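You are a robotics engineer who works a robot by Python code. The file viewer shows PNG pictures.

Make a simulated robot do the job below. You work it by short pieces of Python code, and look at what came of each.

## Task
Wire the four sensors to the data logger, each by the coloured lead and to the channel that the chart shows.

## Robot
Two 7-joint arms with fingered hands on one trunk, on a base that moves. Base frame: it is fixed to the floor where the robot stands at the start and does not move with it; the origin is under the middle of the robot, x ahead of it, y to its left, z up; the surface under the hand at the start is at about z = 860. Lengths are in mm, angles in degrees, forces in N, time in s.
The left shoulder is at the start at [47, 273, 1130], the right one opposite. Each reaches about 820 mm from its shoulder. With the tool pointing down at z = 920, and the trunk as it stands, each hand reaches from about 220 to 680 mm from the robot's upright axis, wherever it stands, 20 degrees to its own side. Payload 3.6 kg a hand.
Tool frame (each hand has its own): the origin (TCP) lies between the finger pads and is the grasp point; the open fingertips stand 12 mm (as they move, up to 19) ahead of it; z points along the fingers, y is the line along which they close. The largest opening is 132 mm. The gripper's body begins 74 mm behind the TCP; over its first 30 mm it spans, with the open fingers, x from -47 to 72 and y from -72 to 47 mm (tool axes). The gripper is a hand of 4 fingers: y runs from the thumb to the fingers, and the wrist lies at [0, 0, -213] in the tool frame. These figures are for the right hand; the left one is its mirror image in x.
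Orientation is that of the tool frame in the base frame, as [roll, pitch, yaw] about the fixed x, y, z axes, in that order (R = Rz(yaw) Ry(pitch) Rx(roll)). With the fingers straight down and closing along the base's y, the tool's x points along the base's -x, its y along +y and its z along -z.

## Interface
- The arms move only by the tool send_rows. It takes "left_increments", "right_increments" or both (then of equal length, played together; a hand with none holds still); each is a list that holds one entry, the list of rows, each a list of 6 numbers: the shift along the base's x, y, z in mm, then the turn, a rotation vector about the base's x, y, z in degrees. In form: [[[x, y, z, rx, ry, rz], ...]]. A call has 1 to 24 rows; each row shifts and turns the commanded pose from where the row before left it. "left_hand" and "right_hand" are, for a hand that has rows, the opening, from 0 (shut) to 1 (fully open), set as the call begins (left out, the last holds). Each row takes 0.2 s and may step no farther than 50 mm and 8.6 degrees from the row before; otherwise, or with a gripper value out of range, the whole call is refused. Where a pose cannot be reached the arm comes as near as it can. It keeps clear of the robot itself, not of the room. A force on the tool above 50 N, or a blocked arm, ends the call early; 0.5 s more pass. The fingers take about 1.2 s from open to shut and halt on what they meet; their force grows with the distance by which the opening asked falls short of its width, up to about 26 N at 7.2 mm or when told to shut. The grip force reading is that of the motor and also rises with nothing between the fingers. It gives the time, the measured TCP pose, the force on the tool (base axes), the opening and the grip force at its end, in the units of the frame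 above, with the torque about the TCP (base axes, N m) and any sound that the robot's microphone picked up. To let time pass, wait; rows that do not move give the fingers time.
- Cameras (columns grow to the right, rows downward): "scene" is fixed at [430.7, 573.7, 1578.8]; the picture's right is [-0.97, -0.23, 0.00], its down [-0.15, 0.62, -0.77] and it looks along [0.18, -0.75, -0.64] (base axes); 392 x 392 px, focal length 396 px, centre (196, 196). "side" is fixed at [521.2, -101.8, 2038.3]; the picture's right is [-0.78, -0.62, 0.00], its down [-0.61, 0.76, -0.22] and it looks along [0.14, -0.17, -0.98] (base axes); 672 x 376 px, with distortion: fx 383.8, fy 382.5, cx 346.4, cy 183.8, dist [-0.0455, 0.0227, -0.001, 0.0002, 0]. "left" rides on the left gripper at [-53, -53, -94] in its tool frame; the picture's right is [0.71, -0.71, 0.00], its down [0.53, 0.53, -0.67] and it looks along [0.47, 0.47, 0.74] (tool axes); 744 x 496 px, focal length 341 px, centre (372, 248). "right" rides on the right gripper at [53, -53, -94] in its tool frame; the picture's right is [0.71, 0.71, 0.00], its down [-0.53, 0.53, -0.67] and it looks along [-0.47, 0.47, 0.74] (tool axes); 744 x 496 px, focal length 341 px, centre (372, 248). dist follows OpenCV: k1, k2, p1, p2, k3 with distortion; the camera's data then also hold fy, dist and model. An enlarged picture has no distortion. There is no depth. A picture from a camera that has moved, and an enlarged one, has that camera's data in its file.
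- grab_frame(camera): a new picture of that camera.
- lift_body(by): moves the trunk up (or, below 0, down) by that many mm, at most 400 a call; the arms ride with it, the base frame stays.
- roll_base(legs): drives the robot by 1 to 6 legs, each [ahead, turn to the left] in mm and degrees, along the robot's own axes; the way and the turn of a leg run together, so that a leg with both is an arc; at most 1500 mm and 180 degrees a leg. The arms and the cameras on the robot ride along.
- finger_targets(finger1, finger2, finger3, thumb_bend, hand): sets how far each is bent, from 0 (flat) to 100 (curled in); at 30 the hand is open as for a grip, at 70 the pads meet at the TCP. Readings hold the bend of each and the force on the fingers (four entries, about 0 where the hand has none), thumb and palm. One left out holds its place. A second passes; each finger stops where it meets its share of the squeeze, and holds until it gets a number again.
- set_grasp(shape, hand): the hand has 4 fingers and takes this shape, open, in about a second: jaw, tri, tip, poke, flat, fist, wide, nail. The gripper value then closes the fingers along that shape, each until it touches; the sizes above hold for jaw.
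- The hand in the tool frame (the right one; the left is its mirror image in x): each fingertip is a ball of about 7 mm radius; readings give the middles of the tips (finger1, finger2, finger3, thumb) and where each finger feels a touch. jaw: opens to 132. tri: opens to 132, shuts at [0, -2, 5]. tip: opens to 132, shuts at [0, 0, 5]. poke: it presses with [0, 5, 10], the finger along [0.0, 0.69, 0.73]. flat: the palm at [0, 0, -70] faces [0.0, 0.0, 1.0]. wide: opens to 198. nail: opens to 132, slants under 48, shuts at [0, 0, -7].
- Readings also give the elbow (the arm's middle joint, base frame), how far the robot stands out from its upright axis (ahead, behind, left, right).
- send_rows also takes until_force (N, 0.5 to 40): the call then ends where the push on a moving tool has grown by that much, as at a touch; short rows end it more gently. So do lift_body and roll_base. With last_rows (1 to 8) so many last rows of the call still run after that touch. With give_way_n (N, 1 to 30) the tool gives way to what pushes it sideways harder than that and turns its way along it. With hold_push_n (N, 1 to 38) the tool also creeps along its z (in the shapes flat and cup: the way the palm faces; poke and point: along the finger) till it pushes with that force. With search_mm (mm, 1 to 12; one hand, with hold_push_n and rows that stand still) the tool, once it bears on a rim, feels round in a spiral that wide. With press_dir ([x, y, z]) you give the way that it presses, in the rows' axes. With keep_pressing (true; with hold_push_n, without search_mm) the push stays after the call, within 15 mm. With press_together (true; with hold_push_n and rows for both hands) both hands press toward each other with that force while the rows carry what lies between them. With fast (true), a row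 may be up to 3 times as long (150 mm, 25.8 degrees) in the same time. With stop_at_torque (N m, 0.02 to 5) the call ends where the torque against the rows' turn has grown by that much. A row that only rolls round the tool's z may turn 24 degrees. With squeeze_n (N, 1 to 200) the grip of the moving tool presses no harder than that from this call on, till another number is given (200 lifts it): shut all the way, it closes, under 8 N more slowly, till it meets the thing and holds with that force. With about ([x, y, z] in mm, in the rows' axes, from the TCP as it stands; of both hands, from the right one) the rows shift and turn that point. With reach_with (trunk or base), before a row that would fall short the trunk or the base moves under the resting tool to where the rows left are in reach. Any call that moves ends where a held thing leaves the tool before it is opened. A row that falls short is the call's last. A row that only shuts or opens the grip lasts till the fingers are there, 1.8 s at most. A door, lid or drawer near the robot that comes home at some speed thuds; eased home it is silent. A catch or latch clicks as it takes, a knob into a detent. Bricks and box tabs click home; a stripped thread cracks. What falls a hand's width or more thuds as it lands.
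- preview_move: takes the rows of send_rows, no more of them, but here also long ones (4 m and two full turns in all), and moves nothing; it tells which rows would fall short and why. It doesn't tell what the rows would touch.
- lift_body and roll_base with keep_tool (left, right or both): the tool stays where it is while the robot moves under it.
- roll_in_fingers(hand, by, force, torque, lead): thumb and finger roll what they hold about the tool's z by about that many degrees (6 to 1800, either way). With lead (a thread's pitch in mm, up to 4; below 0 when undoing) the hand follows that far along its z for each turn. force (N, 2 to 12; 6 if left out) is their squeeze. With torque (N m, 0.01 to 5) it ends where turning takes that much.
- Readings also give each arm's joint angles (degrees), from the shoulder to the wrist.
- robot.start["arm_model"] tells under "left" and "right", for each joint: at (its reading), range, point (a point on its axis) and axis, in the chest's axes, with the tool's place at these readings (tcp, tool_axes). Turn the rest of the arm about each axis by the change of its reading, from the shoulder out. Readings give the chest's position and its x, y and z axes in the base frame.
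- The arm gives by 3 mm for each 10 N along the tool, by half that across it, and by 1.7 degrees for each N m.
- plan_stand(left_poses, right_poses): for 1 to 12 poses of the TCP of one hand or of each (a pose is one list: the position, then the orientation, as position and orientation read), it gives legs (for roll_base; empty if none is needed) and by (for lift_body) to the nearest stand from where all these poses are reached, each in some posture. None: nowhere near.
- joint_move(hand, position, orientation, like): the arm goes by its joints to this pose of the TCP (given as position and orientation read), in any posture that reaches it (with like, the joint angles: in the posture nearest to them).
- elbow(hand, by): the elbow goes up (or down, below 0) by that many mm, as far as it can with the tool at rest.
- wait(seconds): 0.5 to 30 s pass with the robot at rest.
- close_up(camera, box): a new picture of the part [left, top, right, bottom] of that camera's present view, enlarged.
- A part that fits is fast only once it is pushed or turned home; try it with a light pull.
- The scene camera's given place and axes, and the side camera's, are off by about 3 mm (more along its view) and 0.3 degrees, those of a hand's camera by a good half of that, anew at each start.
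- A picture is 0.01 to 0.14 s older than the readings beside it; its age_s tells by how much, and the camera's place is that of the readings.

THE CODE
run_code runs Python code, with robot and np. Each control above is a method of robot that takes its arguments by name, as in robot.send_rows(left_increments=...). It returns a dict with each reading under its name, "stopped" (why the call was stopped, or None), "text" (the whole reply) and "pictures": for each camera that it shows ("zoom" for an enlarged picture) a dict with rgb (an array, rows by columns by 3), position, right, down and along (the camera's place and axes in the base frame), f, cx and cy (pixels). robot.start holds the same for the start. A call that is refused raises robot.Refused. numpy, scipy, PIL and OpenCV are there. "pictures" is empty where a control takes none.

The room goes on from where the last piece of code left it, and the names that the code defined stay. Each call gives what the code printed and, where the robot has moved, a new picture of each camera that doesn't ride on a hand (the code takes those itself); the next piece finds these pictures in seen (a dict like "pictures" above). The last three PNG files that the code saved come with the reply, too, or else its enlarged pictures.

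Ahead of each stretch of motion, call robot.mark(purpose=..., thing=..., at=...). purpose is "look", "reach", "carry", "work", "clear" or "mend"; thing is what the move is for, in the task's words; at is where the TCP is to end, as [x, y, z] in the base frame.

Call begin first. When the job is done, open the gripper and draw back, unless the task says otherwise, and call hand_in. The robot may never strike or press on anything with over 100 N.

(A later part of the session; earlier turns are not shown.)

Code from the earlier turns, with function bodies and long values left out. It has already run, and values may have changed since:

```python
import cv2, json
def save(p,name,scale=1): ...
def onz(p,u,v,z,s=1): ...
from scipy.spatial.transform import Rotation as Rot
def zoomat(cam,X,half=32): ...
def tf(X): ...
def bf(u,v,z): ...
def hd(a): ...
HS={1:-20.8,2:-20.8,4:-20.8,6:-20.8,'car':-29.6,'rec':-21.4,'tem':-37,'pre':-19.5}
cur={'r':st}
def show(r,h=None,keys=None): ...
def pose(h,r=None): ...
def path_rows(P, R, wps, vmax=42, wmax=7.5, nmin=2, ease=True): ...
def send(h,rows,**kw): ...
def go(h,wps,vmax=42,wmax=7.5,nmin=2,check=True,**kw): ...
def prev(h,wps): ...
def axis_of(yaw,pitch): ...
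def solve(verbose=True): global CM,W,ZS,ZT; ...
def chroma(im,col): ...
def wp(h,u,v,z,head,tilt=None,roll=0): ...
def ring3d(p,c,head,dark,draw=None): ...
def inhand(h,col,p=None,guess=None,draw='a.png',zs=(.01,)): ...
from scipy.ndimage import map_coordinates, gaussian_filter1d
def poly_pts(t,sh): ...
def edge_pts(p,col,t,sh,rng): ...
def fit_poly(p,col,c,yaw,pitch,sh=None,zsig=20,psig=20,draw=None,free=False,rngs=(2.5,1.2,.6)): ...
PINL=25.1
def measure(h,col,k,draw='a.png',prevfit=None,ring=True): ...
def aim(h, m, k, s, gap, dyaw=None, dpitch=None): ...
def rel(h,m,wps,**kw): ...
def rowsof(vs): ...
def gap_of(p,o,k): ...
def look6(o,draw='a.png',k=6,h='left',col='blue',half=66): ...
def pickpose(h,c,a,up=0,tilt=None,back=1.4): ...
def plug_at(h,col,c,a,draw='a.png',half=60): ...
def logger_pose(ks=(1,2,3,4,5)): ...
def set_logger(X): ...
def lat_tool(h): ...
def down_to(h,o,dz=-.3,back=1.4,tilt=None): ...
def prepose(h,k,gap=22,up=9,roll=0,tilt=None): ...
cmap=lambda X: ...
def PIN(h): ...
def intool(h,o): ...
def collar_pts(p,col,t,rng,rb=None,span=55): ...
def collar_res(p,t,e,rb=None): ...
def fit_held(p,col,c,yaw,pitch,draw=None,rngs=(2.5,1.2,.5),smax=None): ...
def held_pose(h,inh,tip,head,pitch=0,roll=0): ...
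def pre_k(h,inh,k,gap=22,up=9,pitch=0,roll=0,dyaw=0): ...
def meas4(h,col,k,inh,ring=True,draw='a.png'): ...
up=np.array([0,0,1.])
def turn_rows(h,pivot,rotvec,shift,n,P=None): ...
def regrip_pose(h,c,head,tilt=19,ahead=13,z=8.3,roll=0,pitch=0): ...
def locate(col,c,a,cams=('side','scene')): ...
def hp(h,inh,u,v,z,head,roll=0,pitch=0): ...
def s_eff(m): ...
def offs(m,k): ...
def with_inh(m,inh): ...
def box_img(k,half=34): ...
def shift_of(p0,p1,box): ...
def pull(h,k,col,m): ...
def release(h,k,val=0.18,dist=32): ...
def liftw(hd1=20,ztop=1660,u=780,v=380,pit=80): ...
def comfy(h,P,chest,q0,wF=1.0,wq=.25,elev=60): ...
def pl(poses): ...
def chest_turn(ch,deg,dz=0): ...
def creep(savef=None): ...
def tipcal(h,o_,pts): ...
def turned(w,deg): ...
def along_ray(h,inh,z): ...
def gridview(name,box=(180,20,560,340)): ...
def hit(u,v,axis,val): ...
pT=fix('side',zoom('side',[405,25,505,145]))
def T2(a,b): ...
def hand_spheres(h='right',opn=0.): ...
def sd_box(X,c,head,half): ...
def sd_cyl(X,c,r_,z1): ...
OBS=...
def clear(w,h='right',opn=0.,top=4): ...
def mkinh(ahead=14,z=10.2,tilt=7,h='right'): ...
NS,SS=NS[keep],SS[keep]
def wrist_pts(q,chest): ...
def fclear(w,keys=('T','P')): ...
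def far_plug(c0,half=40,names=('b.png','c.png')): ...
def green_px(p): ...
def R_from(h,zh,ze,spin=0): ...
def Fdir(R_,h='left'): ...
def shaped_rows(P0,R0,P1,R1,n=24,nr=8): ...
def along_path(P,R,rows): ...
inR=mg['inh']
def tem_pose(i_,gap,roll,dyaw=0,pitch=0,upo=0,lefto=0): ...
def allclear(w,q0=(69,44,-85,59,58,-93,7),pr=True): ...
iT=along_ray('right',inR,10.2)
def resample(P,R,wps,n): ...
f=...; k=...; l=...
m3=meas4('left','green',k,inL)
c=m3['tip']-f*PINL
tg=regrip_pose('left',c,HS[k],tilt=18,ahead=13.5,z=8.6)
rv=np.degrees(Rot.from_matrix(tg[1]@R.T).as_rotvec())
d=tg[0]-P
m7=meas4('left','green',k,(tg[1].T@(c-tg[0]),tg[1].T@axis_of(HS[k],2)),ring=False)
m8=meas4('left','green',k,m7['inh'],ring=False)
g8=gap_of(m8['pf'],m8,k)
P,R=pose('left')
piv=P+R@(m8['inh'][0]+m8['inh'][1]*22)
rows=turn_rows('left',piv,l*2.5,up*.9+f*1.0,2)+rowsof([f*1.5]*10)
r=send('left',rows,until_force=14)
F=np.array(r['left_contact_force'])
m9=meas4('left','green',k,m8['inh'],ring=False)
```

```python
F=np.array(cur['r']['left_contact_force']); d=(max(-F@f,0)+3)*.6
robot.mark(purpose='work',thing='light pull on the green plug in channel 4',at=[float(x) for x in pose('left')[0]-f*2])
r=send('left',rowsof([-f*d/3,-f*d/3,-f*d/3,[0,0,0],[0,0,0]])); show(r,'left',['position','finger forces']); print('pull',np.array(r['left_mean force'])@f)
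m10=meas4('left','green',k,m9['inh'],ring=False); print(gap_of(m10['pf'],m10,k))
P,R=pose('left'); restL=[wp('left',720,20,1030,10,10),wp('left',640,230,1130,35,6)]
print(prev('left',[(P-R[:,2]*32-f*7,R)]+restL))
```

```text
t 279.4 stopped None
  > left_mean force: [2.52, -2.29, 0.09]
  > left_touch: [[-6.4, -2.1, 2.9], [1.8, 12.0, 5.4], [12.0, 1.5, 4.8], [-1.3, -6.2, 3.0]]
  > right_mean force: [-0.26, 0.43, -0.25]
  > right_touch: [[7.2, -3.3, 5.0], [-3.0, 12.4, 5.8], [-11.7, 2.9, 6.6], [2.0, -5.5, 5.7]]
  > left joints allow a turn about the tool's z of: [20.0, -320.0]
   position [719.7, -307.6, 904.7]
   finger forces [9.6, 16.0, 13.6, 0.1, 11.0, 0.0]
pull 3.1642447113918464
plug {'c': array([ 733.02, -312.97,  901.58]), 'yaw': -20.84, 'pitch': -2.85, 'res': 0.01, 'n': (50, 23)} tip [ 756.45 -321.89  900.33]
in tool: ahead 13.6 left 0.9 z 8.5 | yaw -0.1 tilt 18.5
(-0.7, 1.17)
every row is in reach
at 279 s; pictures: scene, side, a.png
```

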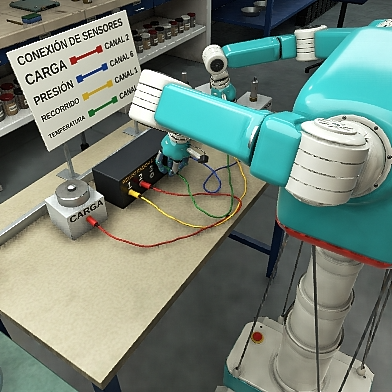

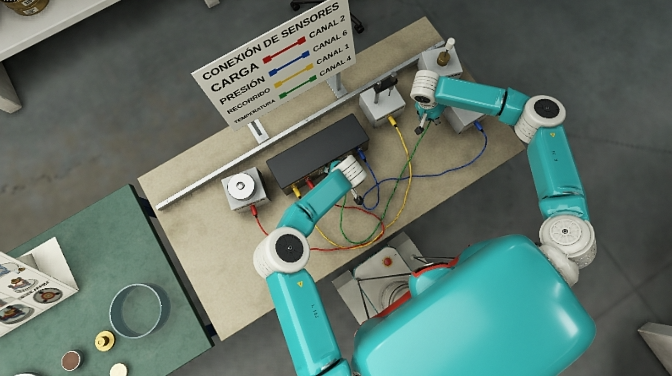

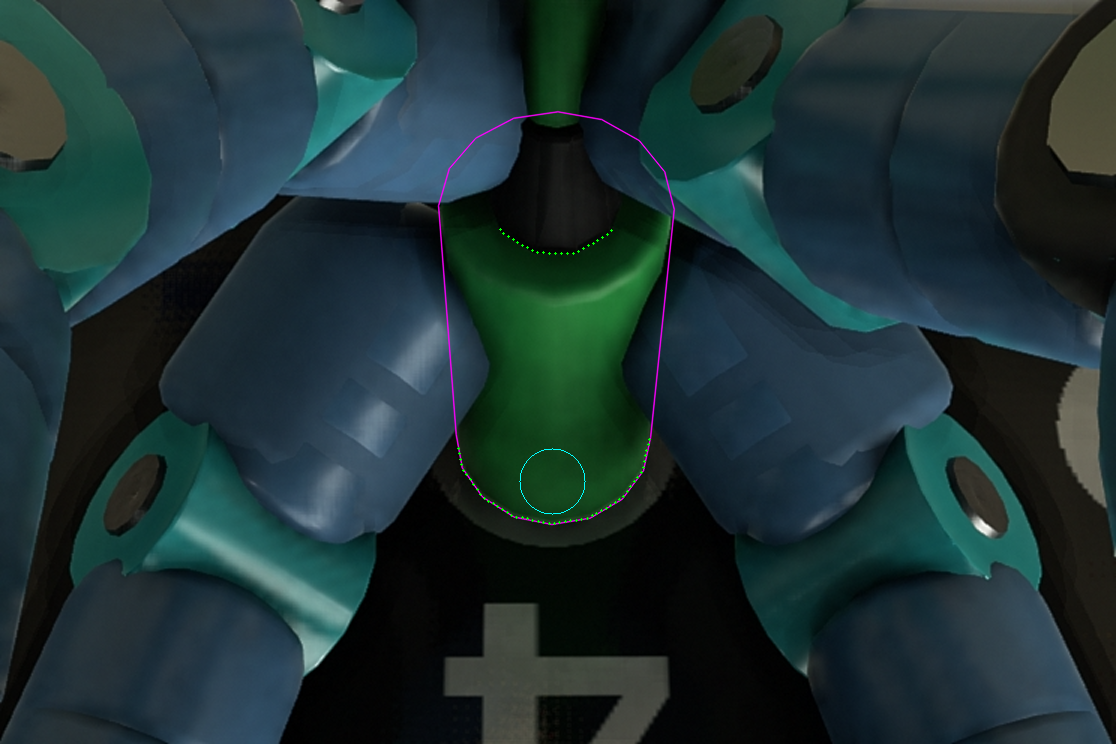

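```python
restL=[wp('left',715,40,1000,10,10),wp('left',640,370,1060,50,6)]
P,R=pose('left'); t=prev('left',[(P-R[:,2]*32-f*7,R)]+restL); print(t)
r=release('left',4,val=.18); show(r,'left',['position','contact_force','finger forces'])
save(zoomat('left',W[4]-f*10,110),'b.png')
robot.mark(purpose='clear',thing='green plug in channel 4',at=[float(x) for x in restL[-1][0]])
r=go('left',restL,left_hand=.6); show(r,'left',['position','joint angles'])
k='tem'; f,l=hd(HS[k]),hd(HS[k]+90)
mt=meas4('right','green',k,iT,ring=False)
save(robot.grab_frame(camera='right')['pictures']['right'],'c.png',1.5)
```

```text
every row is in reach
t 280.5 stopped None
  > right_touch: [[6.9, -2.4, 4.8], [-3.0, 11.8, 6.0], [-11.9, 3.2, 6.6], [1.9, -6.0, 6.1]]
  > left joints allow a turn about the tool's z of: [30.0, -350.0]
   position [702.3, -302.1, 935.1]
   contact_force [-1.1, -0.1, -0.1]
   finger forces [0.1, 0.0, 0.1, 0.0, 0.1, 0.0]
t 283.4 stopped None
  > right_touch: [[6.8, -3.0, 5.6], [-2.9, 11.9, 5.5], [-11.8, 3.6, 6.9], [1.9, -6.5, 6.0]]
  > left joints allow a turn about the tool's z of: [40.0, -300.0]
   position [719.5, 119.5, 1068.6]
   joint angles [105.4, 91.2, -111.7, 124.1, -85.3, 69.3, -129.9]
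plug {'c': array([ 611.57, -653.05,  914.44]), 'yaw': -75.01, 'pitch': 1.22, 'res': 0.027, 'n': (62, 23)} tip [ 618.06 -677.29  914.97]
in tool: ahead 17.1 left 1.3 z 12.2 | yaw -0.6 tilt 7.1
at 283 s; pictures: scene, side, b.png, a.png, c.png
```

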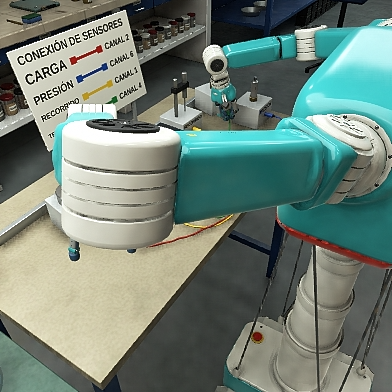

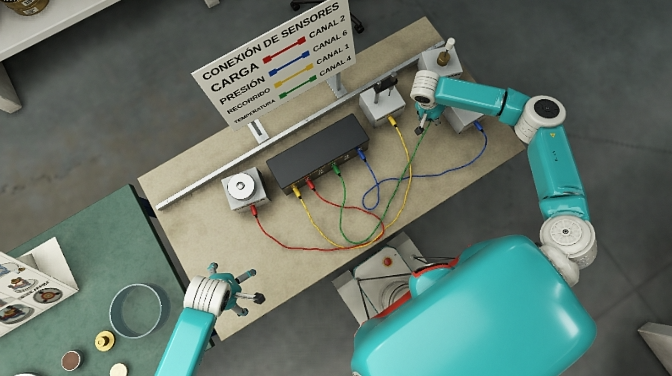

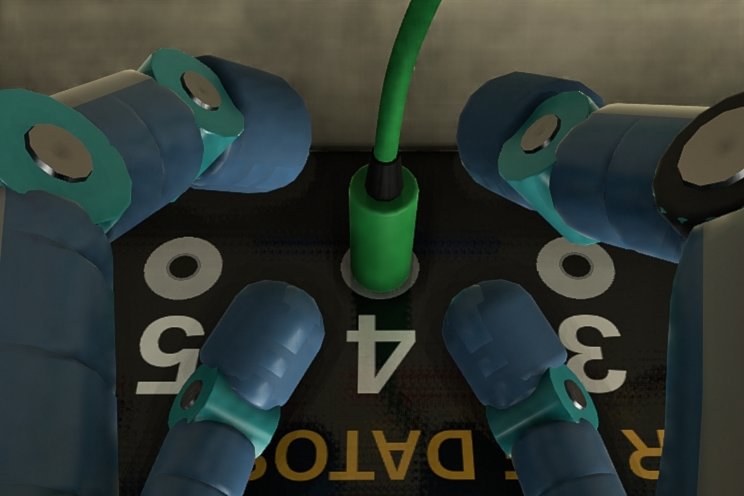

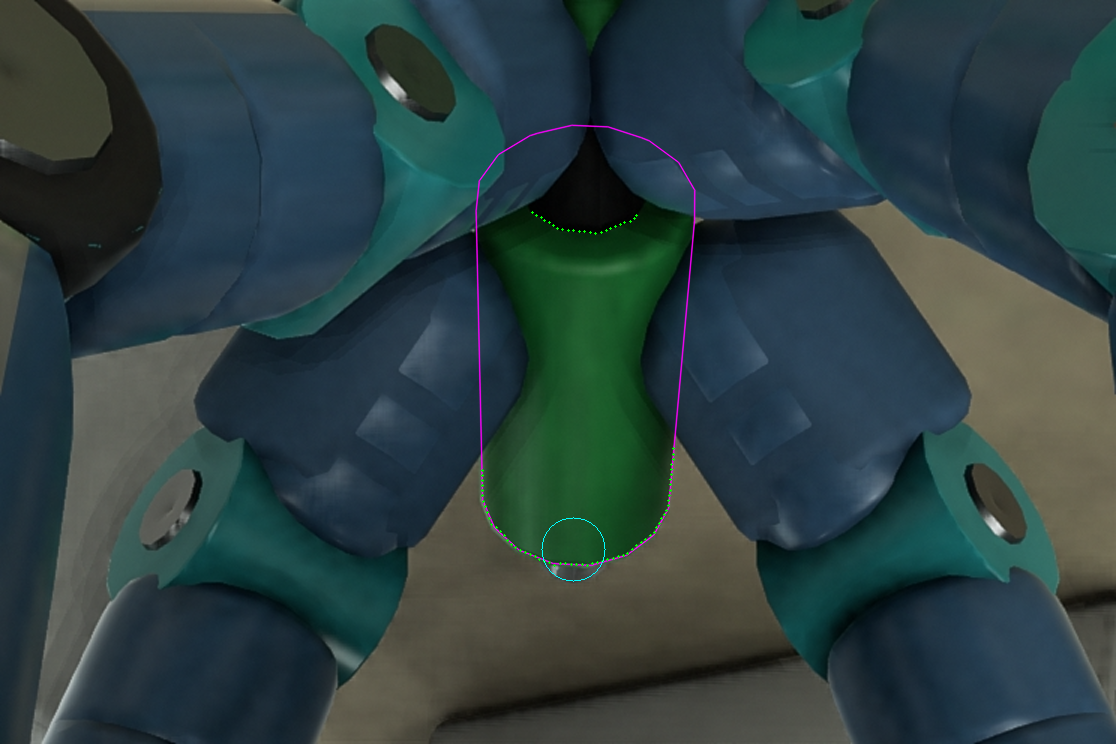

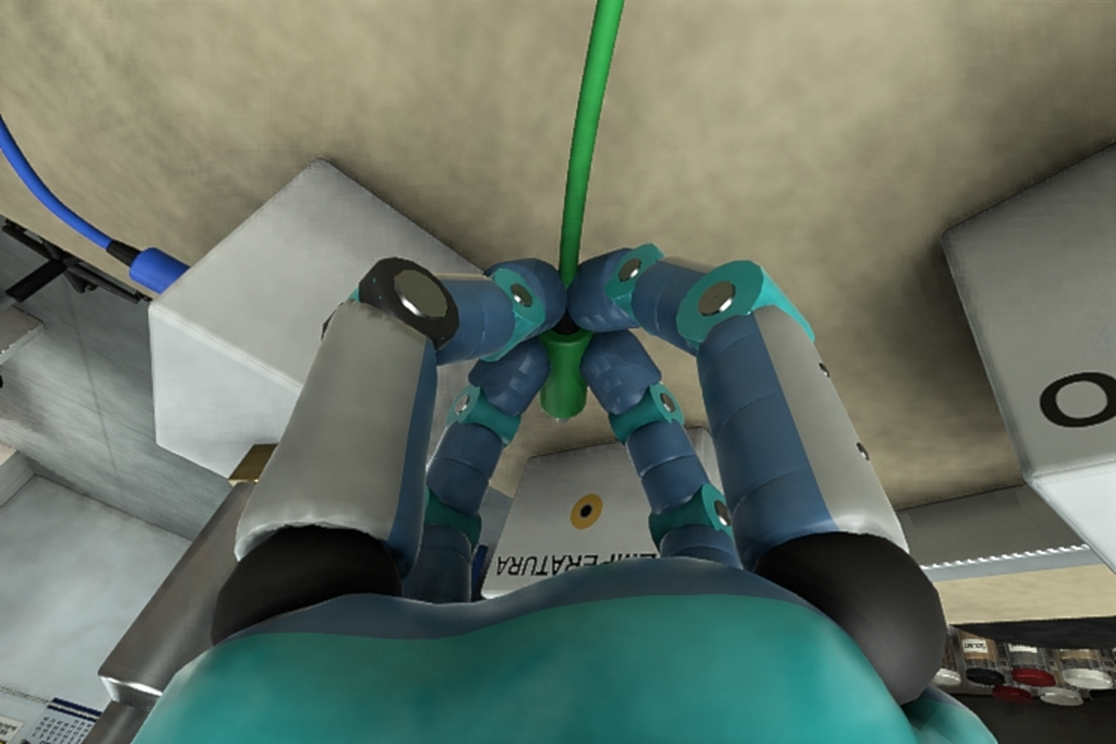

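```python
def edge_dir(p,a,b,z,w=5):
    g=cv2.GaussianBlur(np.asarray(p['rgb']).astype(np.float32).mean(2),(0,0),.8); a,b=np.array(a,float),np.array(b,float); n=np.array([-(b-a)[1],(b-a)[0]]); n/=np.linalg.norm(n); X=[]
    for s in np.linspace(0,1,30):
        ss=np.arange(-w,w,.1); q=a+(b-a)*s+ss[:,None]*n; d=np.abs(np.gradient(gaussian_filter1d(map_coordinates(g,[q[:,1]-.5,q[:,0]-.5],order=1),4))); X.append(onz(p,*q[d.argmax()],z))
    X=np.array(X); vx,vy=cv2.fitLine(X[:,:2].astype(np.float32),cv2.DIST_HUBER,0,.01,.01).ravel()[:2]; return round(float((np.degrees(np.arctan2(vy,vx))+81)%90-81),2)
s_=2.4
print('right',edge_dir(pT,(806/s_,190/s_),(858/s_,338/s_),939,3),'front',edge_dir(pT,(632/s_,410/s_),(852/s_,353/s_),939,2.5),'left',edge_dir(pT,(558/s_,224/s_),(616/s_,402/s_),939,2.5),'back',edge_dir(pT,(600/s_,201/s_),(725/s_,170/s_),939,2.5),'bottom',edge_dir(pT,(602/s_,491/s_),(795/s_,445/s_),860,2.5))
iT=along_ray('right',(mt['inh'][0],(mt['inh'][1]+inR[1])/2),10.1); print(iT)
wT=[tem_pose(iT,20,28,-18,-6,18,44),tem_pose(iT,8,38,-4,-10,11,11)]
P,R=pose('right'); rows=path_rows(P,R,wT,vmax=14,wmax=4.5)
for w in along_path(P,R,rows): print(allclear(w))
print(robot.preview_move(right_increments=[rows])['text'][:200])
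for w in(tem_pose(iT,3,40,0,-9),tem_pose(iT,0,40,0,-7),tem_pose(iT,-3.5,42,0,-2.5),tem_pose(iT,-9.5,42,0,0)): print(allclear(w))
```

```text
right -36.78 front -36.6 left -36.78 back -35.7 bottom -36.92
(array([-9.94, 11.65, 10.1 ]), array([-0.71,  0.69,  0.14]))
{'T': 66.2, 'P': 21.4, 'Ppost': 62.5, 'Tpost': 116.3, 'Rpost': 42.5, 'R': 48.7, 'wristRpost': 52, 'q': [63, 51, -71, 76, 74, -94, 47]}
{'T': 56.9, 'P': 17.7, 'Ppost': 68.3, 'Tpost': 104.6, 'Rpost': 27.6, 'R': 40.5, 'wristRpost': 41, 'q': [65, 48, -71, 70, 74, -96, 39]}
{'T': 49.1, 'P': 19.0, 'Ppost': 74.7, 'Tpost': 92.1, 'Rpost': 15.9, 'R': 36.3, 'wristRpost': 31, 'q': [66, 46, -72, 64, 74, -97, 31]}
{'T': 42.3, 'P': 23.6, 'Ppost': 77.7, 'Tpost': 78.7, 'Rpost': 8.0, 'R': 36.6, 'wristRpost': 24, 'q': [68, 44, -74, 58, 73, -97, 23]}
{'T': 34.5, 'P': 18.3, 'Ppost': 72.0, 'Tpost': 66.7, 'Rpost': 4.8, 'R': 40.3, 'wristRpost': 14, 'q': [69, 42, -75, 54, 72, -98, 16]}
{'T': 26.9, 'P': 11.2, 'Ppost': 65.6, 'Tpost': 56.4, 'Rpost': 3.6, 'R': 45.0, 'wristRpost': 6, 'q': [69, 40, -76, 50, 71, -98, 10]}
{'T': 20.0, 'P': 7.3, 'Ppost': 58.4, 'Tpost': 47.9, 'Rpost': 6.2, 'R': 46.0, 'wristRpost': -1, 'q': [69, 40, -78, 49, 69, -98, 5]}
{'T': 14.5, 'P': 6.8, 'Ppost': 50.0, 'Tpost': 40.9, 'Rpost': 10.7, 'R': 48.9, 'wristRpost': -3, 'q': [69, 40, -80, 48, 68, -98, 1]}
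{'T': 10.6, 'P': 5.1, 'Ppost': 43.1, 'Tpost': 37.2, 'Rpost': 15.6, 'R': 52.6, 'wristRpost': -3, 'q': [69, 40, -81, 49, 67, -98, -2]}
{'T': 10.0, 'P': 3.9, 'Ppost': 39.7, 'Tpost': 36.1, 'Rpost': 18.6, 'R': 54.9, 'wristRpost': -1, 'q': [69, 41, -82, 50, 66, -98, -3]}
every row is in reach
right fingertips at the last pose, as now bent (base frame): [[619.0, -716.0, 918.0], [633.0, -724.0, 914.0], [626.0, -738.0, 927.0], [614.0, -726.0, 926.0]]
{'T': 7.5, 'P': 1.0, 'Ppost': 33.4, 'Tpost': 31.1, 'Rpost': 29.2, 'R': 56.4, 'wristRpost': 10, 'q': [68, 42, -84, 52, 64, -95, -4]}
{'T': 5.7, 'P': 1.8, 'Ppost': 34.3, 'Tpost': 29.9, 'Rpost': 29.6, 'R': 55.8, 'wristRpost': 10, 'q': [68, 42, -84, 54, 63, -94, -2]}
{'T': 3.4, 'P': 0.5, 'Ppost': 34.8, 'Tpost': 30.7, 'Rpost': 26.9, 'R': 51.0, 'wristRpost': 10, 'q': [67, 42, -86, 56, 59, -93, 3]}
{'T': -2.0, 'P': 1.3, 'Ppost': 38.0, 'Tpost': 26.9, 'Rpost': 26.7, 'R': 50.4, 'wristRpost': 12, 'q': [67, 42, -86, 56, 58, -92, 5]}
at 283 s; pictures: scene, side
```

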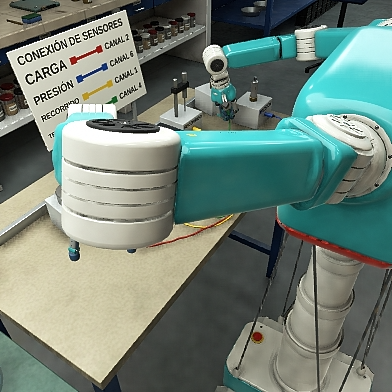

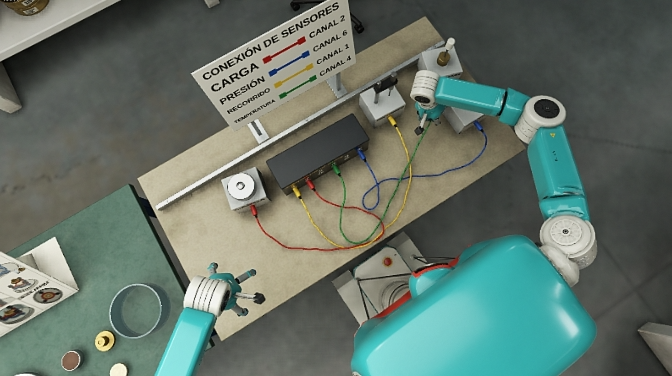

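```python
import inspect
HS['tem']=-36.8; k='tem'; f,l=hd(HS[k]),hd(HS[k]+90); h='right'
P,R=pose(h); print(P,tf(P), cur['r']['right_joint_angles'] if 'right_joint_angles' in cur['r'] else [a for a in cur['r'] if 'joint' in a])
print(allclear((P,R)))
tip=P+R@(iT[0]+iT[1]/np.linalg.norm(iT[1])*PINL); d=tip-W[k]; print('tip rel',d@f,d@l,d[2])
for wT in ([tem_pose(iT,35,18,-10,-6,14,32),tem_pose(iT,10,33,-2,-9,6,5)],
           [tem_pose(iT,35,20,-8,-6,14,25),tem_pose(iT,10,36,0,-9,4,2)],
           [tem_pose(iT,30,22,-8,-7,14,25),tem_pose(iT,9,38,0,-9,3,0)]):
    rows=path_rows(P,R,wT,vmax=18,wmax=5)
    print(len(rows),prev(h,wT))
    for w in along_path(P,R,rows):
        tip=w[0]+w[1]@(iT[0]+iT[1]/np.linalg.norm(iT[1])*PINL); d=tip-W[k]
        print('  ',np.round([d@f,d@l,d[2]],1),allclear(w))
```

```text
[ 607.2 -633.4  922.4] [ 789.24 -383.4   922.4 ] ['left_joint angles', 'right_joint angles', "left joints allow a turn about the tool's z of"]
{'T': 72.7, 'P': 23.4, 'Ppost': 60.0, 'Tpost': 122.8, 'Rpost': 52.1, 'R': 52.1, 'wristRpost': 58, 'q': [62, 52, -70, 80, 74, -93, 51]}
tip rel -81.6310596442183 53.00522299957057 15.289583615761785
10 every row is in reach
   [-76.5  51.2  15.8] {'T': 69.1, 'P': 19.2, 'Ppost': 57.9, 'Tpost': 118.4, 'Rpost': 51.0, 'R': 53.0, 'wristRpost': 59, 'q': [63, 53, -70, 79, 74, -93, 48]}
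   [-67.2  47.8  16.2] {'T': 62.4, 'P': 11.2, 'Ppost': 55.3, 'Tpost': 108.9, 'Rpost': 49.8, 'R': 55.4, 'wristRpost': 62, 'q': [63, 53, -71, 78, 74, -92, 41]}
   [-58.2  44.1  16.1] {'T': 55.7, 'P': 2.9, 'Ppost': 54.4, 'Tpost': 99.5, 'Rpost': 49.6, 'R': 57.5, 'wristRpost': 61, 'q': [63, 53, -72, 76, 74, -92, 34]}
   [-49.6  40.   15.6] {'T': 48.9, 'P': 0.8, 'Ppost': 55.3, 'Tpost': 90.1, 'Rpost': 50.7, 'R': 60.0, 'wristRpost': 62, 'q': [64, 54, -72, 75, 74, -91, 27]}
   [-41.3  35.7  14.7] {'T': 42.2, 'P': 3.6, 'Ppost': 45.7, 'Tpost': 79.0, 'Rpost': 53.1, 'R': 63.5, 'wristRpost': 62, 'q': [64, 54, -73, 73, 74, -90, 19]}
   [-33.5  30.5  13.9] {'T': 35.2, 'P': -7.8, 'Ppost': 36.5, 'Tpost': 68.1, 'Rpost': 54.3, 'R': 66.7, 'wristRpost': 59, 'q': [64, 54, -73, 71, 74, -90, 13]}
   [-26.   22.8  12.4] {'T': 27.1, 'P': -11.5, 'Ppost': 32.0, 'Tpost': 58.2, 'Rpost': 46.5, 'R': 64.8, 'wristRpost': 45, 'q': [66, 51, -75, 67, 72, -92, 8]}
   [-18.4  14.6   9.7] {'T': 19.5, 'P': -7.7, 'Ppost': 29.4, 'Tpost': 48.4, 'Rpost': 41.3, 'R': 64.0, 'wristRpost': 31, 'q': [67, 49, -78, 62, 70, -94, 4]}
   [-12.7   8.1   7.2] {'T': 14.6, 'P': -4.7, 'Ppost': 29.0, 'Tpost': 41.3, 'Rpost': 38.9, 'R': 64.6, 'wristRpost': 21, 'q': [67, 47, -79, 59, 68, -94, 0]}
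   [-10.   5.   6.] {'T': 12.6, 'P': -2.9, 'Ppost': 29.3, 'Tpost': 38.1, 'Rpost': 38.1, 'R': 65.3, 'wristRpost': 17, 'q': [67, 46, -80, 57, 68, -94, -2]}
11 every row is in reach
   [-77.1  50.1  15.8] {'T': 69.0, 'P': 18.5, 'Ppost': 56.9, 'Tpost': 118.5, 'Rpost': 51.6, 'R': 54.0, 'wristRpost': 59, 'q': [62, 53, -71, 79, 74, -93, 48]}
   [-68.9  45.   16.3] {'T': 62.4, 'P': 9.5, 'Ppost': 52.7, 'Tpost': 109.3, 'Rpost': 51.2, 'R': 56.6, 'wristRpost': 62, 'q': [63, 53, -71, 78, 74, -93, 41]}
   [-60.9  40.2  16.3] {'T': 56.0, 'P': 0.7, 'Ppost': 50.6, 'Tpost': 100.4, 'Rpost': 51.5, 'R': 58.5, 'wristRpost': 62, 'q': [63, 54, -72, 77, 74, -92, 35]}
   [-53.1  35.7  15.9] {'T': 49.9, 'P': -4.3, 'Ppost': 50.5, 'Tpost': 91.8, 'Rpost': 52.5, 'R': 61.0, 'wristRpost': 62, 'q': [64, 54, -73, 76, 74, -92, 28]}
   [-45.6  31.3  15.2] {'T': 43.9, 'P': -1.8, 'Ppost': 43.9, 'Tpost': 83.3, 'Rpost': 54.3, 'R': 64.1, 'wristRpost': 64, 'q': [64, 54, -73, 74, 74, -91, 22]}
   [-38.3  27.   14.4] {'T': 38.3, 'P': -8.5, 'Ppost': 34.0, 'Tpost': 73.2, 'Rpost': 56.9, 'R': 67.9, 'wristRpost': 63, 'q': [64, 54, -74, 73, 74, -91, 15]}
   [-31.5  21.6  13.6] {'T': 32.3, 'P': -14.1, 'Ppost': 27.8, 'Tpost': 64.0, 'Rpost': 54.2, 'R': 68.9, 'wristRpost': 55, 'q': [65, 53, -75, 70, 73, -91, 10]}
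   [-24.6  15.1  11.5] {'T': 26.0, 'P': -11.9, 'Ppost': 25.4, 'Tpost': 55.4, 'Rpost': 47.2, 'R': 66.5, 'wristRpost': 42, 'q': [66, 51, -77, 67, 70, -93, 6]}
   [-17.7   8.8   8.3] {'T': 20.2, 'P': -8.7, 'Ppost': 25.3, 'Tpost': 47.0, 'Rpost': 41.7, 'R': 64.7, 'wristRpost': 29, 'q': [67, 48, -79, 63, 68, -94, 2]}
   [-12.4   4.2   5.4] {'T': 16.4, 'P': -5.7, 'Ppost': 26.5, 'Tpost': 40.8, 'Rpost': 38.3, 'R': 63.7, 'wristRpost': 21, 'q': [67, 46, -81, 59, 67, -95, -1]}
   [-10.   2.   4.] {'T': 14.6, 'P': -4.1, 'Ppost': 27.5, 'Tpost': 38.0, 'Rpost': 36.9, 'R': 62.7, 'wristRpost': 19, 'q': [68, 45, -82, 58, 66, -95, -2]}
11 every row is in reach
   [-76.1  50.4  15.9] {'T': 68.2, 'P': 18.5, 'Ppost': 57.5, 'Tpost': 117.7, 'Rpost': 50.0, 'R': 53.6, 'wristRpost': 58, 'q': [63, 52, -71, 79, 74, -93, 48]}
   [-66.3  45.7  16.5] {'T': 60.4, 'P': 9.7, 'Ppost': 54.6, 'Tpost': 107.2, 'Rpost': 47.1, 'R': 54.8, 'wristRpost': 59, 'q': [63, 52, -71, 77, 74, -93, 41]}
   [-57.1  41.2  16.6] {'T': 53.0, 'P': 1.2, 'Ppost': 53.9, 'Tpost': 97.5, 'Rpost': 45.3, 'R': 55.9, 'wristRpost': 56, 'q': [64, 52, -72, 75, 74, -93, 34]}
   [-48.6  36.7  16.2] {'T': 46.0, 'P': 0.2, 'Ppost': 55.2, 'Tpost': 88.3, 'Rpost': 44.9, 'R': 57.7, 'wristRpost': 55, 'q': [64, 52, -73, 73, 74, -93, 27]}
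   [-40.7  32.2  15.5] {'T': 39.6, 'P': 2.3, 'Ppost': 46.0, 'Tpost': 78.1, 'Rpost': 45.7, 'R': 60.5, 'wristRpost': 54, 'q': [65, 52, -73, 71, 74, -93, 20]}
   [-33.5  27.5  14.6] {'T': 33.7, 'P': -8.7, 'Ppost': 36.9, 'Tpost': 67.7, 'Rpost': 47.8, 'R': 64.2, 'wristRpost': 51, 'q': [65, 52, -74, 69, 73, -92, 13]}
   [-27.1  21.7  13.7] {'T': 27.9, 'P': -11.1, 'Ppost': 31.0, 'Tpost': 58.9, 'Rpost': 46.3, 'R': 65.8, 'wristRpost': 45, 'q': [66, 51, -76, 67, 72, -93, 8]}
   [-21.   14.7  11.5] {'T': 22.3, 'P': -8.7, 'Ppost': 28.4, 'Tpost': 51.3, 'Rpost': 41.0, 'R': 63.9, 'wristRpost': 33, 'q': [67, 49, -78, 64, 70, -94, 5]}
   [-15.2   7.7   7.9] {'T': 17.7, 'P': -6.8, 'Ppost': 27.4, 'Tpost': 44.2, 'Rpost': 37.2, 'R': 62.7, 'wristRpost': 22, 'q': [67, 47, -80, 60, 68, -95, 1]}
   [-10.9   2.4   4.6] {'T': 15.0, 'P': -4.5, 'Ppost': 27.7, 'Tpost': 39.2, 'Rpost': 35.1, 'R': 61.2, 'wristRpost': 18, 'q': [68, 45, -82, 57, 66, -95, -1]}
   [-9.  0.  3.] {'T': 13.8, 'P': -3.8, 'Ppost': 28.0, 'Tpost': 37.0, 'Rpost': 34.2, 'R': 60.4, 'wristRpost': 17, 'q': [68, 44, -83, 56, 65, -95, -3]}
at 283 s; pictures: scene, side
```

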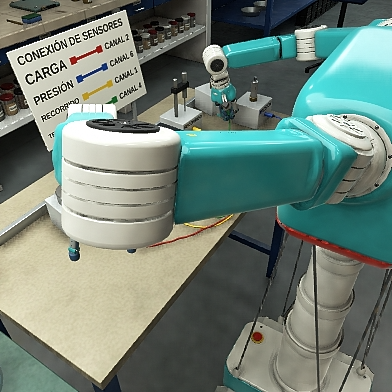

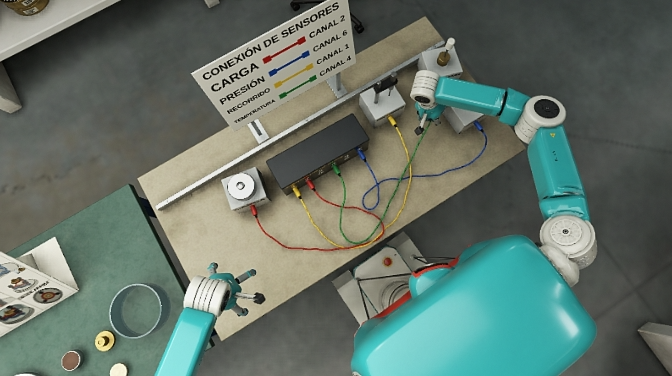

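```python
p=robot.grab_frame(camera='right')['pictures']['right']; save(p,'a.png')
z=zoomat('side',bf(800,-420,890),260); save(z,'b.png')
z=zoomat('scene',bf(800,-420,890),260); save(z,'c.png')
```

```text
Traceback (most recent call last):
  File "code182", line 3, in <module>
    z=zoomat('side',bf(800,-420,890),260); save(z,'b.png')
  File "code10", line 33, in zoomat
    return zoom(cam,[float(l),float(t),float(l+2*hw),float(t+2*half)])
  File "code3", line 3, in zoom
    r=robot.close_up(camera=cam,box=list(box)); p=r['pictures']['zoom']
Refused: -257.36170212765956 is not a number from 0 to 672
at 283 s; pictures: a.png
```

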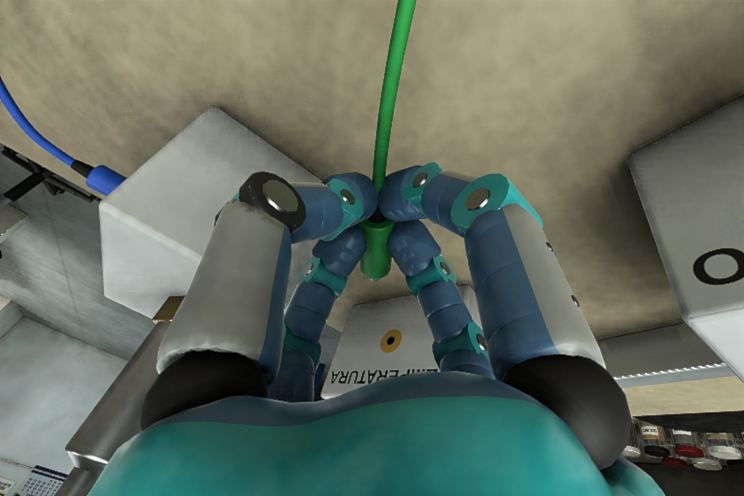

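```python
from scipy.optimize import minimize
print(list(OBS.keys()), SS.shape)
def cl2(w,q0=(66,50,-76,66,70,-93,10)):
    X=w[0]+SS[:,:3]@w[1].T
    o={n:float((OBS[n](X)-SS[:,3]).min()) for n in OBS}
    return o
for gap in (3,6,9,12,16,20,25,30,40,50,60):
    best=[]
    for roll in (15,20,25,30,35,40):
      for dy in (0,-5,-10,-15,-20):
        for pit in (-3,-9):
          for lo in (0,5,10,15,20,25,30,40,50):
            for uo in (0,6,12,18):
              if lo>gap*1.3 or uo>gap*1.0: continue
              o=cl2(tem_pose(iT,gap,roll,dy,pit,uo,lo)); 
              best.append((round(min(o['T'],o['P'],o['Ppost'],o['Rpost']-10,o['R']),1),roll,dy,pit,uo,lo))
    best.sort(reverse=True); print(gap,best[:5])
```

```text
['T', 'P', 'R', 'Ppost', 'Tpost', 'Rpost', 'yplug', 'table'] (210, 4)
3 [(2.6, 40, -5, -9, 0, 0), (1.4, 35, -5, -9, 0, 0), (1.2, 40, 0, -9, 0, 0), (0.2, 35, 0, -9, 0, 0), (0.2, 30, -5, -9, 0, 0)]
6 [(2.9, 40, -5, -9, 6, 5), (2.5, 40, -10, -9, 6, 5), (2.5, 40, -10, -9, 6, 0), (2.5, 40, -10, -9, 0, 5), (2.1, 35, -10, -9, 6, 5)]
9 [(2.0, 35, -10, -9, 6, 10), (2.0, 35, -15, -9, 6, 10), (2.0, 35, -15, -9, 0, 10), (1.8, 40, -10, -9, 6, 5), (1.6, 40, -5, -9, 6, 10)]
12 [(3.9, 35, -15, -9, 12, 15), (3.9, 35, -20, -9, 12, 15), (3.9, 35, -20, -9, 6, 15), (3.5, 35, -20, -9, 0, 15), (2.6, 35, -15, -9, 6, 15)]
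16 [(2.4, 30, -20, -9, 12, 20), (2.3, 35, -20, -9, 12, 15), (1.1, 35, -20, -9, 6, 15), (1.0, 25, -20, -9, 12, 20), (0.9, 40, -20, -9, 12, 5)]
20 [(3.4, 30, -20, -9, 18, 25), (1.8, 25, -20, -9, 18, 25), (1.6, 35, -20, -9, 18, 15), (1.6, 30, -20, -9, 18, 20), (1.1, 30, -15, -9, 18, 25)]
25 [(2.6, 25, -20, -9, 18, 30), (2.1, 30, -20, -9, 18, 30), (2.0, 30, -20, -9, 12, 30), (2.0, 30, -20, -9, 6, 30), (2.0, 30, -20, -9, 0, 30)]
30 [(2.3, 25, -20, -3, 18, 30), (2.3, 25, -20, -3, 12, 30), (2.3, 25, -20, -3, 6, 30), (2.3, 25, -20, -3, 0, 30), (2.2, 30, -20, -9, 18, 30)]
40 [(16.5, 20, -20, -9, 18, 50), (16.5, 20, -20, -9, 12, 50), (15.5, 20, -20, -3, 18, 50), (15.5, 20, -20, -3, 12, 50), (15.5, 20, -20, -3, 6, 50)]
50 [(11.8, 25, -20, -3, 18, 50), (10.9, 25, -20, -3, 12, 50), (10.8, 40, -5, -3, 18, 50), (10.8, 40, -5, -3, 12, 50), (10.8, 40, -5, -3, 6, 50)]
60 [(12.4, 40, -10, -3, 18, 50), (12.1, 40, -10, -3, 12, 50), (12.1, 40, -10, -3, 6, 50), (12.1, 40, -10, -3, 0, 50), (10.4, 35, -10, -3, 18, 50)]
at 283 s; pictures: none, as the robot has not moved
```

```python
import time
for gap in (3,6,9,12,16,20,25,30,40,50,60):
    best=[]
    for roll in (15,22,30,35,40):
      for dy in (0,-6,-12):
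        for pit in (-9,):
          for lo in (0,5,10,15,20,30,40,50):
            for uo in (12,20,28,36):
              if lo>gap*1.3+3: continue
              o=cl2(tem_pose(iT,gap,roll,dy,pit,uo,lo)); 
              best.append((round(min(o['T'],o['P'],o['Ppost'],o['Rpost']-10,o['R']),1),roll,dy,pit,uo,lo))
    best.sort(reverse=True); print(gap,best[:5])
t=time.time(); allclear(tem_pose(iT,3,40,0,-9)); print(time.time()-t)
print(clear(tem_pose(iT,3,40,0,-9),top=8)); print(clear(tem_pose(iT,20,30,-10,-9,14,15),top=8))
```

```text
3 [(15.3, 22, -6, -9, 36, 5), (15.3, 22, -6, -9, 36, 0), (14.9, 15, -6, -9, 36, 5), (14.8, 22, 0, -9, 36, 5), (14.3, 15, 0, -9, 36, 5)]
6 [(15.7, 30, -6, -9, 36, 10), (15.3, 22, -6, -9, 36, 10), (15.1, 22, -12, -9, 36, 10), (15.1, 22, -12, -9, 36, 5), (14.8, 15, -12, -9, 36, 10)]
9 [(14.9, 30, -12, -9, 36, 10), (14.7, 30, -12, -9, 36, 5), (14.4, 22, -12, -9, 36, 10), (14.0, 30, -12, -9, 36, 0), (13.5, 22, -6, -9, 36, 10)]
12 [(15.2, 30, -12, -9, 36, 15), (14.1, 30, -12, -9, 36, 10), (13.5, 22, -12, -9, 36, 15), (12.9, 30, -12, -9, 36, 5), (12.7, 35, -12, -9, 36, 5)]
16 [(13.4, 30, -12, -9, 36, 20), (12.2, 22, -12, -9, 36, 20), (12.1, 30, -12, -9, 36, 15), (11.4, 30, -6, -9, 36, 20), (11.1, 22, -6, -9, 36, 20)]
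20 [(10.1, 30, -12, -9, 36, 20), (9.3, 35, -12, -9, 36, 15), (9.3, 22, -12, -9, 36, 20), (8.8, 30, -12, -9, 36, 15), (8.4, 30, -6, -9, 36, 20)]
25 [(8.7, 30, -12, -9, 36, 30), (7.8, 22, -12, -9, 36, 30), (7.3, 30, -6, -9, 36, 30), (7.0, 15, -12, -9, 36, 30), (6.5, 22, -6, -9, 36, 30)]
30 [(11.0, 22, -12, -9, 36, 40), (10.1, 15, -12, -9, 36, 40), (8.3, 30, -6, -9, 36, 40), (7.3, 22, -6, -9, 36, 40), (7.0, 30, -12, -9, 36, 40)]
40 [(16.8, 22, -12, -9, 36, 50), (15.5, 15, -12, -9, 36, 50), (14.9, 22, -12, -9, 28, 50), (14.9, 22, -12, -9, 20, 50), (14.9, 22, -12, -9, 12, 50)]
50 [(13.6, 22, -12, -9, 36, 50), (12.6, 30, -6, -9, 36, 50), (12.4, 40, 0, -9, 36, 50), (12.3, 15, -12, -9, 36, 50), (11.6, 30, -12, -9, 36, 50)]
60 [(16.3, 30, -12, -9, 36, 50), (14.7, 22, -12, -9, 36, 50), (14.6, 35, -6, -9, 36, 50), (13.6, 30, -6, -9, 36, 50), (13.0, 40, 0, -9, 36, 50)]
0.07650446891784668
[(-12.0, 'Rpost', 'wrist'), (1.2, 'P', 'th'), (7.5, 'T', 'f3'), (31.1, 'Tpost', 'f3'), (33.7, 'Ppost', 'th'), (34.7, 'table', 'f2'), (56.1, 'R', 'body'), (112.7, 'yplug', 'body')]
[(-4.9, 'P', 'th'), (11.0, 'Rpost', 'wrist'), (17.0, 'T', 'f2'), (36.1, 'Ppost', 'th'), (49.4, 'Tpost', 'f3'), (50.4, 'table', 'f2'), (61.3, 'R', 'body'), (118.2, 'yplug', 'body')]
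at 283 s; pictures: none, as the robot has not moved
```

```python
def showpath(wT,P,R,vmax=18,wmax=5,inh=iT):
    rows=path_rows(P,R,wT,vmax=vmax,wmax=wmax); print(len(rows))
    for w in along_path(P,R,rows):
        tip=w[0]+w[1]@(inh[0]+inh[1]/np.linalg.norm(inh[1])*PINL); d=tip-W[k]
        print('  ',np.round([d@f,d@l,d[2]],1),allclear(w))
wT=[tem_pose(iT,45,18,-14,-5,38,44),tem_pose(iT,12,26,-7,-8,37,13),tem_pose(iT,6,35,-3,-9,18,4)]
print(prev(h,wT)); showpath(wT,P,R)
for uo in (18,14,10,6,3,0):
    for gap in (4,6):
        for roll in (35,40):
            print(uo,gap,roll,allclear(tem_pose(iT,gap,roll,-2,-9,uo,1)))
```

```text
every row is in reach
12
   [-79.5  54.3  19.1] {'T': 73.4, 'P': 23.9, 'Ppost': 60.6, 'Tpost': 122.6, 'Rpost': 52.7, 'R': 51.0, 'wristRpost': 60, 'q': [63, 53, -70, 80, 74, -94, 49]}
   [-74.3  54.9  25.5] {'T': 72.9, 'P': 22.7, 'Ppost': 60.7, 'Tpost': 118.7, 'Rpost': 54.0, 'R': 51.0, 'wristRpost': 64, 'q': [64, 53, -71, 80, 75, -94, 44]}
   [-67.9  53.7  30.9] {'T': 70.7, 'P': 20.0, 'Ppost': 60.0, 'Tpost': 112.8, 'Rpost': 55.3, 'R': 53.2, 'wristRpost': 69, 'q': [64, 54, -71, 79, 75, -94, 38]}
   [-60.5  51.1  34.9] {'T': 67.0, 'P': 16.8, 'Ppost': 59.6, 'Tpost': 105.4, 'Rpost': 56.2, 'R': 56.8, 'wristRpost': 72, 'q': [65, 54, -71, 78, 76, -94, 33]}
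   [-52.6  47.7  37.4] {'T': 62.1, 'P': 13.2, 'Ppost': 60.0, 'Tpost': 94.9, 'Rpost': 57.0, 'R': 61.3, 'wristRpost': 73, 'q': [66, 55, -72, 77, 76, -94, 27]}
   [-44.6  43.7  38. ] {'T': 55.3, 'P': 9.6, 'Ppost': 53.4, 'Tpost': 83.8, 'Rpost': 58.1, 'R': 66.0, 'wristRpost': 74, 'q': [66, 55, -72, 76, 76, -93, 20]}
   [-32.9  33.4  37.9] {'T': 42.3, 'P': 4.1, 'Ppost': 43.3, 'Tpost': 68.6, 'Rpost': 53.3, 'R': 74.1, 'wristRpost': 63, 'q': [67, 53, -73, 71, 75, -94, 14]}
   [-19.3  20.4  37.5] {'T': 28.4, 'P': 9.1, 'Ppost': 34.9, 'Tpost': 51.5, 'Rpost': 52.2, 'R': 83.1, 'wristRpost': 53, 'q': [68, 52, -75, 65, 74, -95, 8]}
   [-11.2  12.1  36.8] {'T': 21.3, 'P': 12.9, 'Ppost': 32.8, 'Tpost': 41.2, 'Rpost': 49.9, 'R': 85.7, 'wristRpost': 46, 'q': [69, 50, -76, 61, 72, -96, 3]}
   [-7.2  7.  30.6] {'T': 12.8, 'P': 11.0, 'Ppost': 33.1, 'Tpost': 36.2, 'Rpost': 40.7, 'R': 79.6, 'wristRpost': 32, 'q': [69, 48, -78, 58, 70, -96, 0]}
   [-5.9  4.5 22.3] {'T': 7.7, 'P': 7.5, 'Ppost': 33.4, 'Tpost': 34.2, 'Rpost': 35.0, 'R': 72.5, 'wristRpost': 19, 'q': [69, 46, -80, 56, 68, -97, -2]}
   [-6.  4. 18.] {'T': 8.0, 'P': 5.4, 'Ppost': 33.4, 'Tpost': 34.1, 'Rpost': 32.6, 'R': 68.8, 'wristRpost': 12, 'q': [69, 45, -81, 55, 67, -97, -2]}
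18 4 35 {'T': 6.8, 'P': 6.1, 'Ppost': 32.4, 'Tpost': 32.1, 'Rpost': 36.2, 'R': 72.0, 'wristRpost': 14, 'q': [69, 45, -81, 55, 67, -96, -3]}
18 4 40 {'T': 7.4, 'P': 6.9, 'Ppost': 35.0, 'Tpost': 32.0, 'Rpost': 25.2, 'R': 63.9, 'wristRpost': 4, 'q': [69, 42, -83, 53, 65, -98, -3]}
18 6 35 {'T': 8.8, 'P': 4.4, 'Ppost': 30.8, 'Tpost': 34.1, 'Rpost': 36.5, 'R': 71.8, 'wristRpost': 16, 'q': [69, 46, -81, 56, 67, -96, -3]}
18 6 40 {'T': 9.4, 'P': 5.2, 'Ppost': 33.5, 'Tpost': 34.0, 'Rpost': 25.7, 'R': 63.7, 'wristRpost': 6, 'q': [69, 43, -83, 54, 65, -98, -3]}
14 4 35 {'T': 6.8, 'P': 4.1, 'Ppost': 32.4, 'Tpost': 32.1, 'Rpost': 36.2, 'R': 70.1, 'wristRpost': 13, 'q': [68, 45, -81, 55, 67, -96, -3]}
14 4 40 {'T': 7.4, 'P': 5.0, 'Ppost': 35.0, 'Tpost': 32.0, 'Rpost': 25.2, 'R': 61.5, 'wristRpost': 4, 'q': [69, 42, -83, 52, 65, -98, -3]}
14 6 35 {'T': 8.8, 'P': 2.4, 'Ppost': 30.8, 'Tpost': 34.1, 'Rpost': 36.5, 'R': 69.9, 'wristRpost': 14, 'q': [68, 45, -81, 56, 67, -96, -3]}
14 6 40 {'T': 9.4, 'P': 3.3, 'Ppost': 33.5, 'Tpost': 34.0, 'Rpost': 25.7, 'R': 61.2, 'wristRpost': 6, 'q': [69, 42, -83, 53, 65, -98, -3]}
10 4 35 {'T': 6.8, 'P': 3.0, 'Ppost': 32.4, 'Tpost': 32.1, 'Rpost': 36.2, 'R': 68.4, 'wristRpost': 11, 'q': [68, 45, -81, 54, 67, -95, -3]}
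10 4 40 {'T': 7.4, 'P': 3.9, 'Ppost': 35.0, 'Tpost': 32.0, 'Rpost': 25.2, 'R': 59.2, 'wristRpost': 4, 'q': [69, 41, -83, 51, 65, -97, -4]}
10 6 35 {'T': 8.8, 'P': 1.3, 'Ppost': 30.8, 'Tpost': 34.1, 'Rpost': 36.5, 'R': 68.1, 'wristRpost': 13, 'q': [68, 45, -81, 55, 67, -95, -3]}
10 6 40 {'T': 9.4, 'P': 2.0, 'Ppost': 33.5, 'Tpost': 34.0, 'Rpost': 25.7, 'R': 58.9, 'wristRpost': 6, 'q': [69, 42, -83, 52, 65, -97, -3]}
6 4 35 {'T': 6.8, 'P': 1.8, 'Ppost': 32.4, 'Tpost': 32.1, 'Rpost': 36.2, 'R': 66.1, 'wristRpost': 11, 'q': [68, 44, -81, 54, 67, -95, -3]}
6 4 40 {'T': 7.4, 'P': 2.8, 'Ppost': 35.0, 'Tpost': 32.0, 'Rpost': 25.2, 'R': 57.1, 'wristRpost': 4, 'q': [69, 41, -83, 51, 64, -97, -4]}
6 6 35 {'T': 8.8, 'P': 0.1, 'Ppost': 30.8, 'Tpost': 34.1, 'Rpost': 36.5, 'R': 65.8, 'wristRpost': 12, 'q': [68, 45, -81, 55, 67, -95, -3]}
6 6 40 {'T': 9.4, 'P': 1.0, 'Ppost': 33.5, 'Tpost': 34.0, 'Rpost': 25.7, 'R': 56.7, 'wristRpost': 6, 'q': [68, 41, -83, 52, 64, -97, -3]}
3 4 35 {'T': 6.8, 'P': 1.0, 'Ppost': 32.4, 'Tpost': 32.1, 'Rpost': 36.2, 'R': 64.5, 'wristRpost': 11, 'q': [68, 44, -81, 53, 67, -94, -3]}
3 4 40 {'T': 7.4, 'P': 1.9, 'Ppost': 35.0, 'Tpost': 32.0, 'Rpost': 25.2, 'R': 55.6, 'wristRpost': 4, 'q': [68, 41, -83, 50, 64, -96, -4]}
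3 6 35 {'T': 8.8, 'P': -0.9, 'Ppost': 30.8, 'Tpost': 34.1, 'Rpost': 36.5, 'R': 64.2, 'wristRpost': 12, 'q': [68, 44, -81, 54, 67, -95, -3]}
3 6 40 {'T': 9.4, 'P': 0.1, 'Ppost': 33.5, 'Tpost': 34.0, 'Rpost': 25.7, 'R': 55.2, 'wristRpost': 6, 'q': [68, 41, -83, 51, 64, -97, -3]}
0 4 35 {'T': 6.8, 'P': -0.0, 'Ppost': 32.4, 'Tpost': 32.1, 'Rpost': 36.2, 'R': 63.0, 'wristRpost': 10, 'q': [67, 43, -81, 53, 66, -94, -3]}
0 4 40 {'T': 7.4, 'P': 1.0, 'Ppost': 35.0, 'Tpost': 32.0, 'Rpost': 25.2, 'R': 54.2, 'wristRpost': 4, 'q': [68, 40, -83, 49, 64, -96, -4]}
0 6 35 {'T': 8.8, 'P': -1.9, 'Ppost': 30.8, 'Tpost': 34.1, 'Rpost': 36.5, 'R': 62.6, 'wristRpost': 12, 'q': [67, 44, -81, 54, 66, -94, -3]}
0 6 40 {'T': 9.4, 'P': -0.8, 'Ppost': 33.5, 'Tpost': 34.0, 'Rpost': 25.7, 'R': 53.9, 'wristRpost': 6, 'q': [68, 41, -83, 50, 64, -96, -3]}
at 283 s; pictures: scene, side
```

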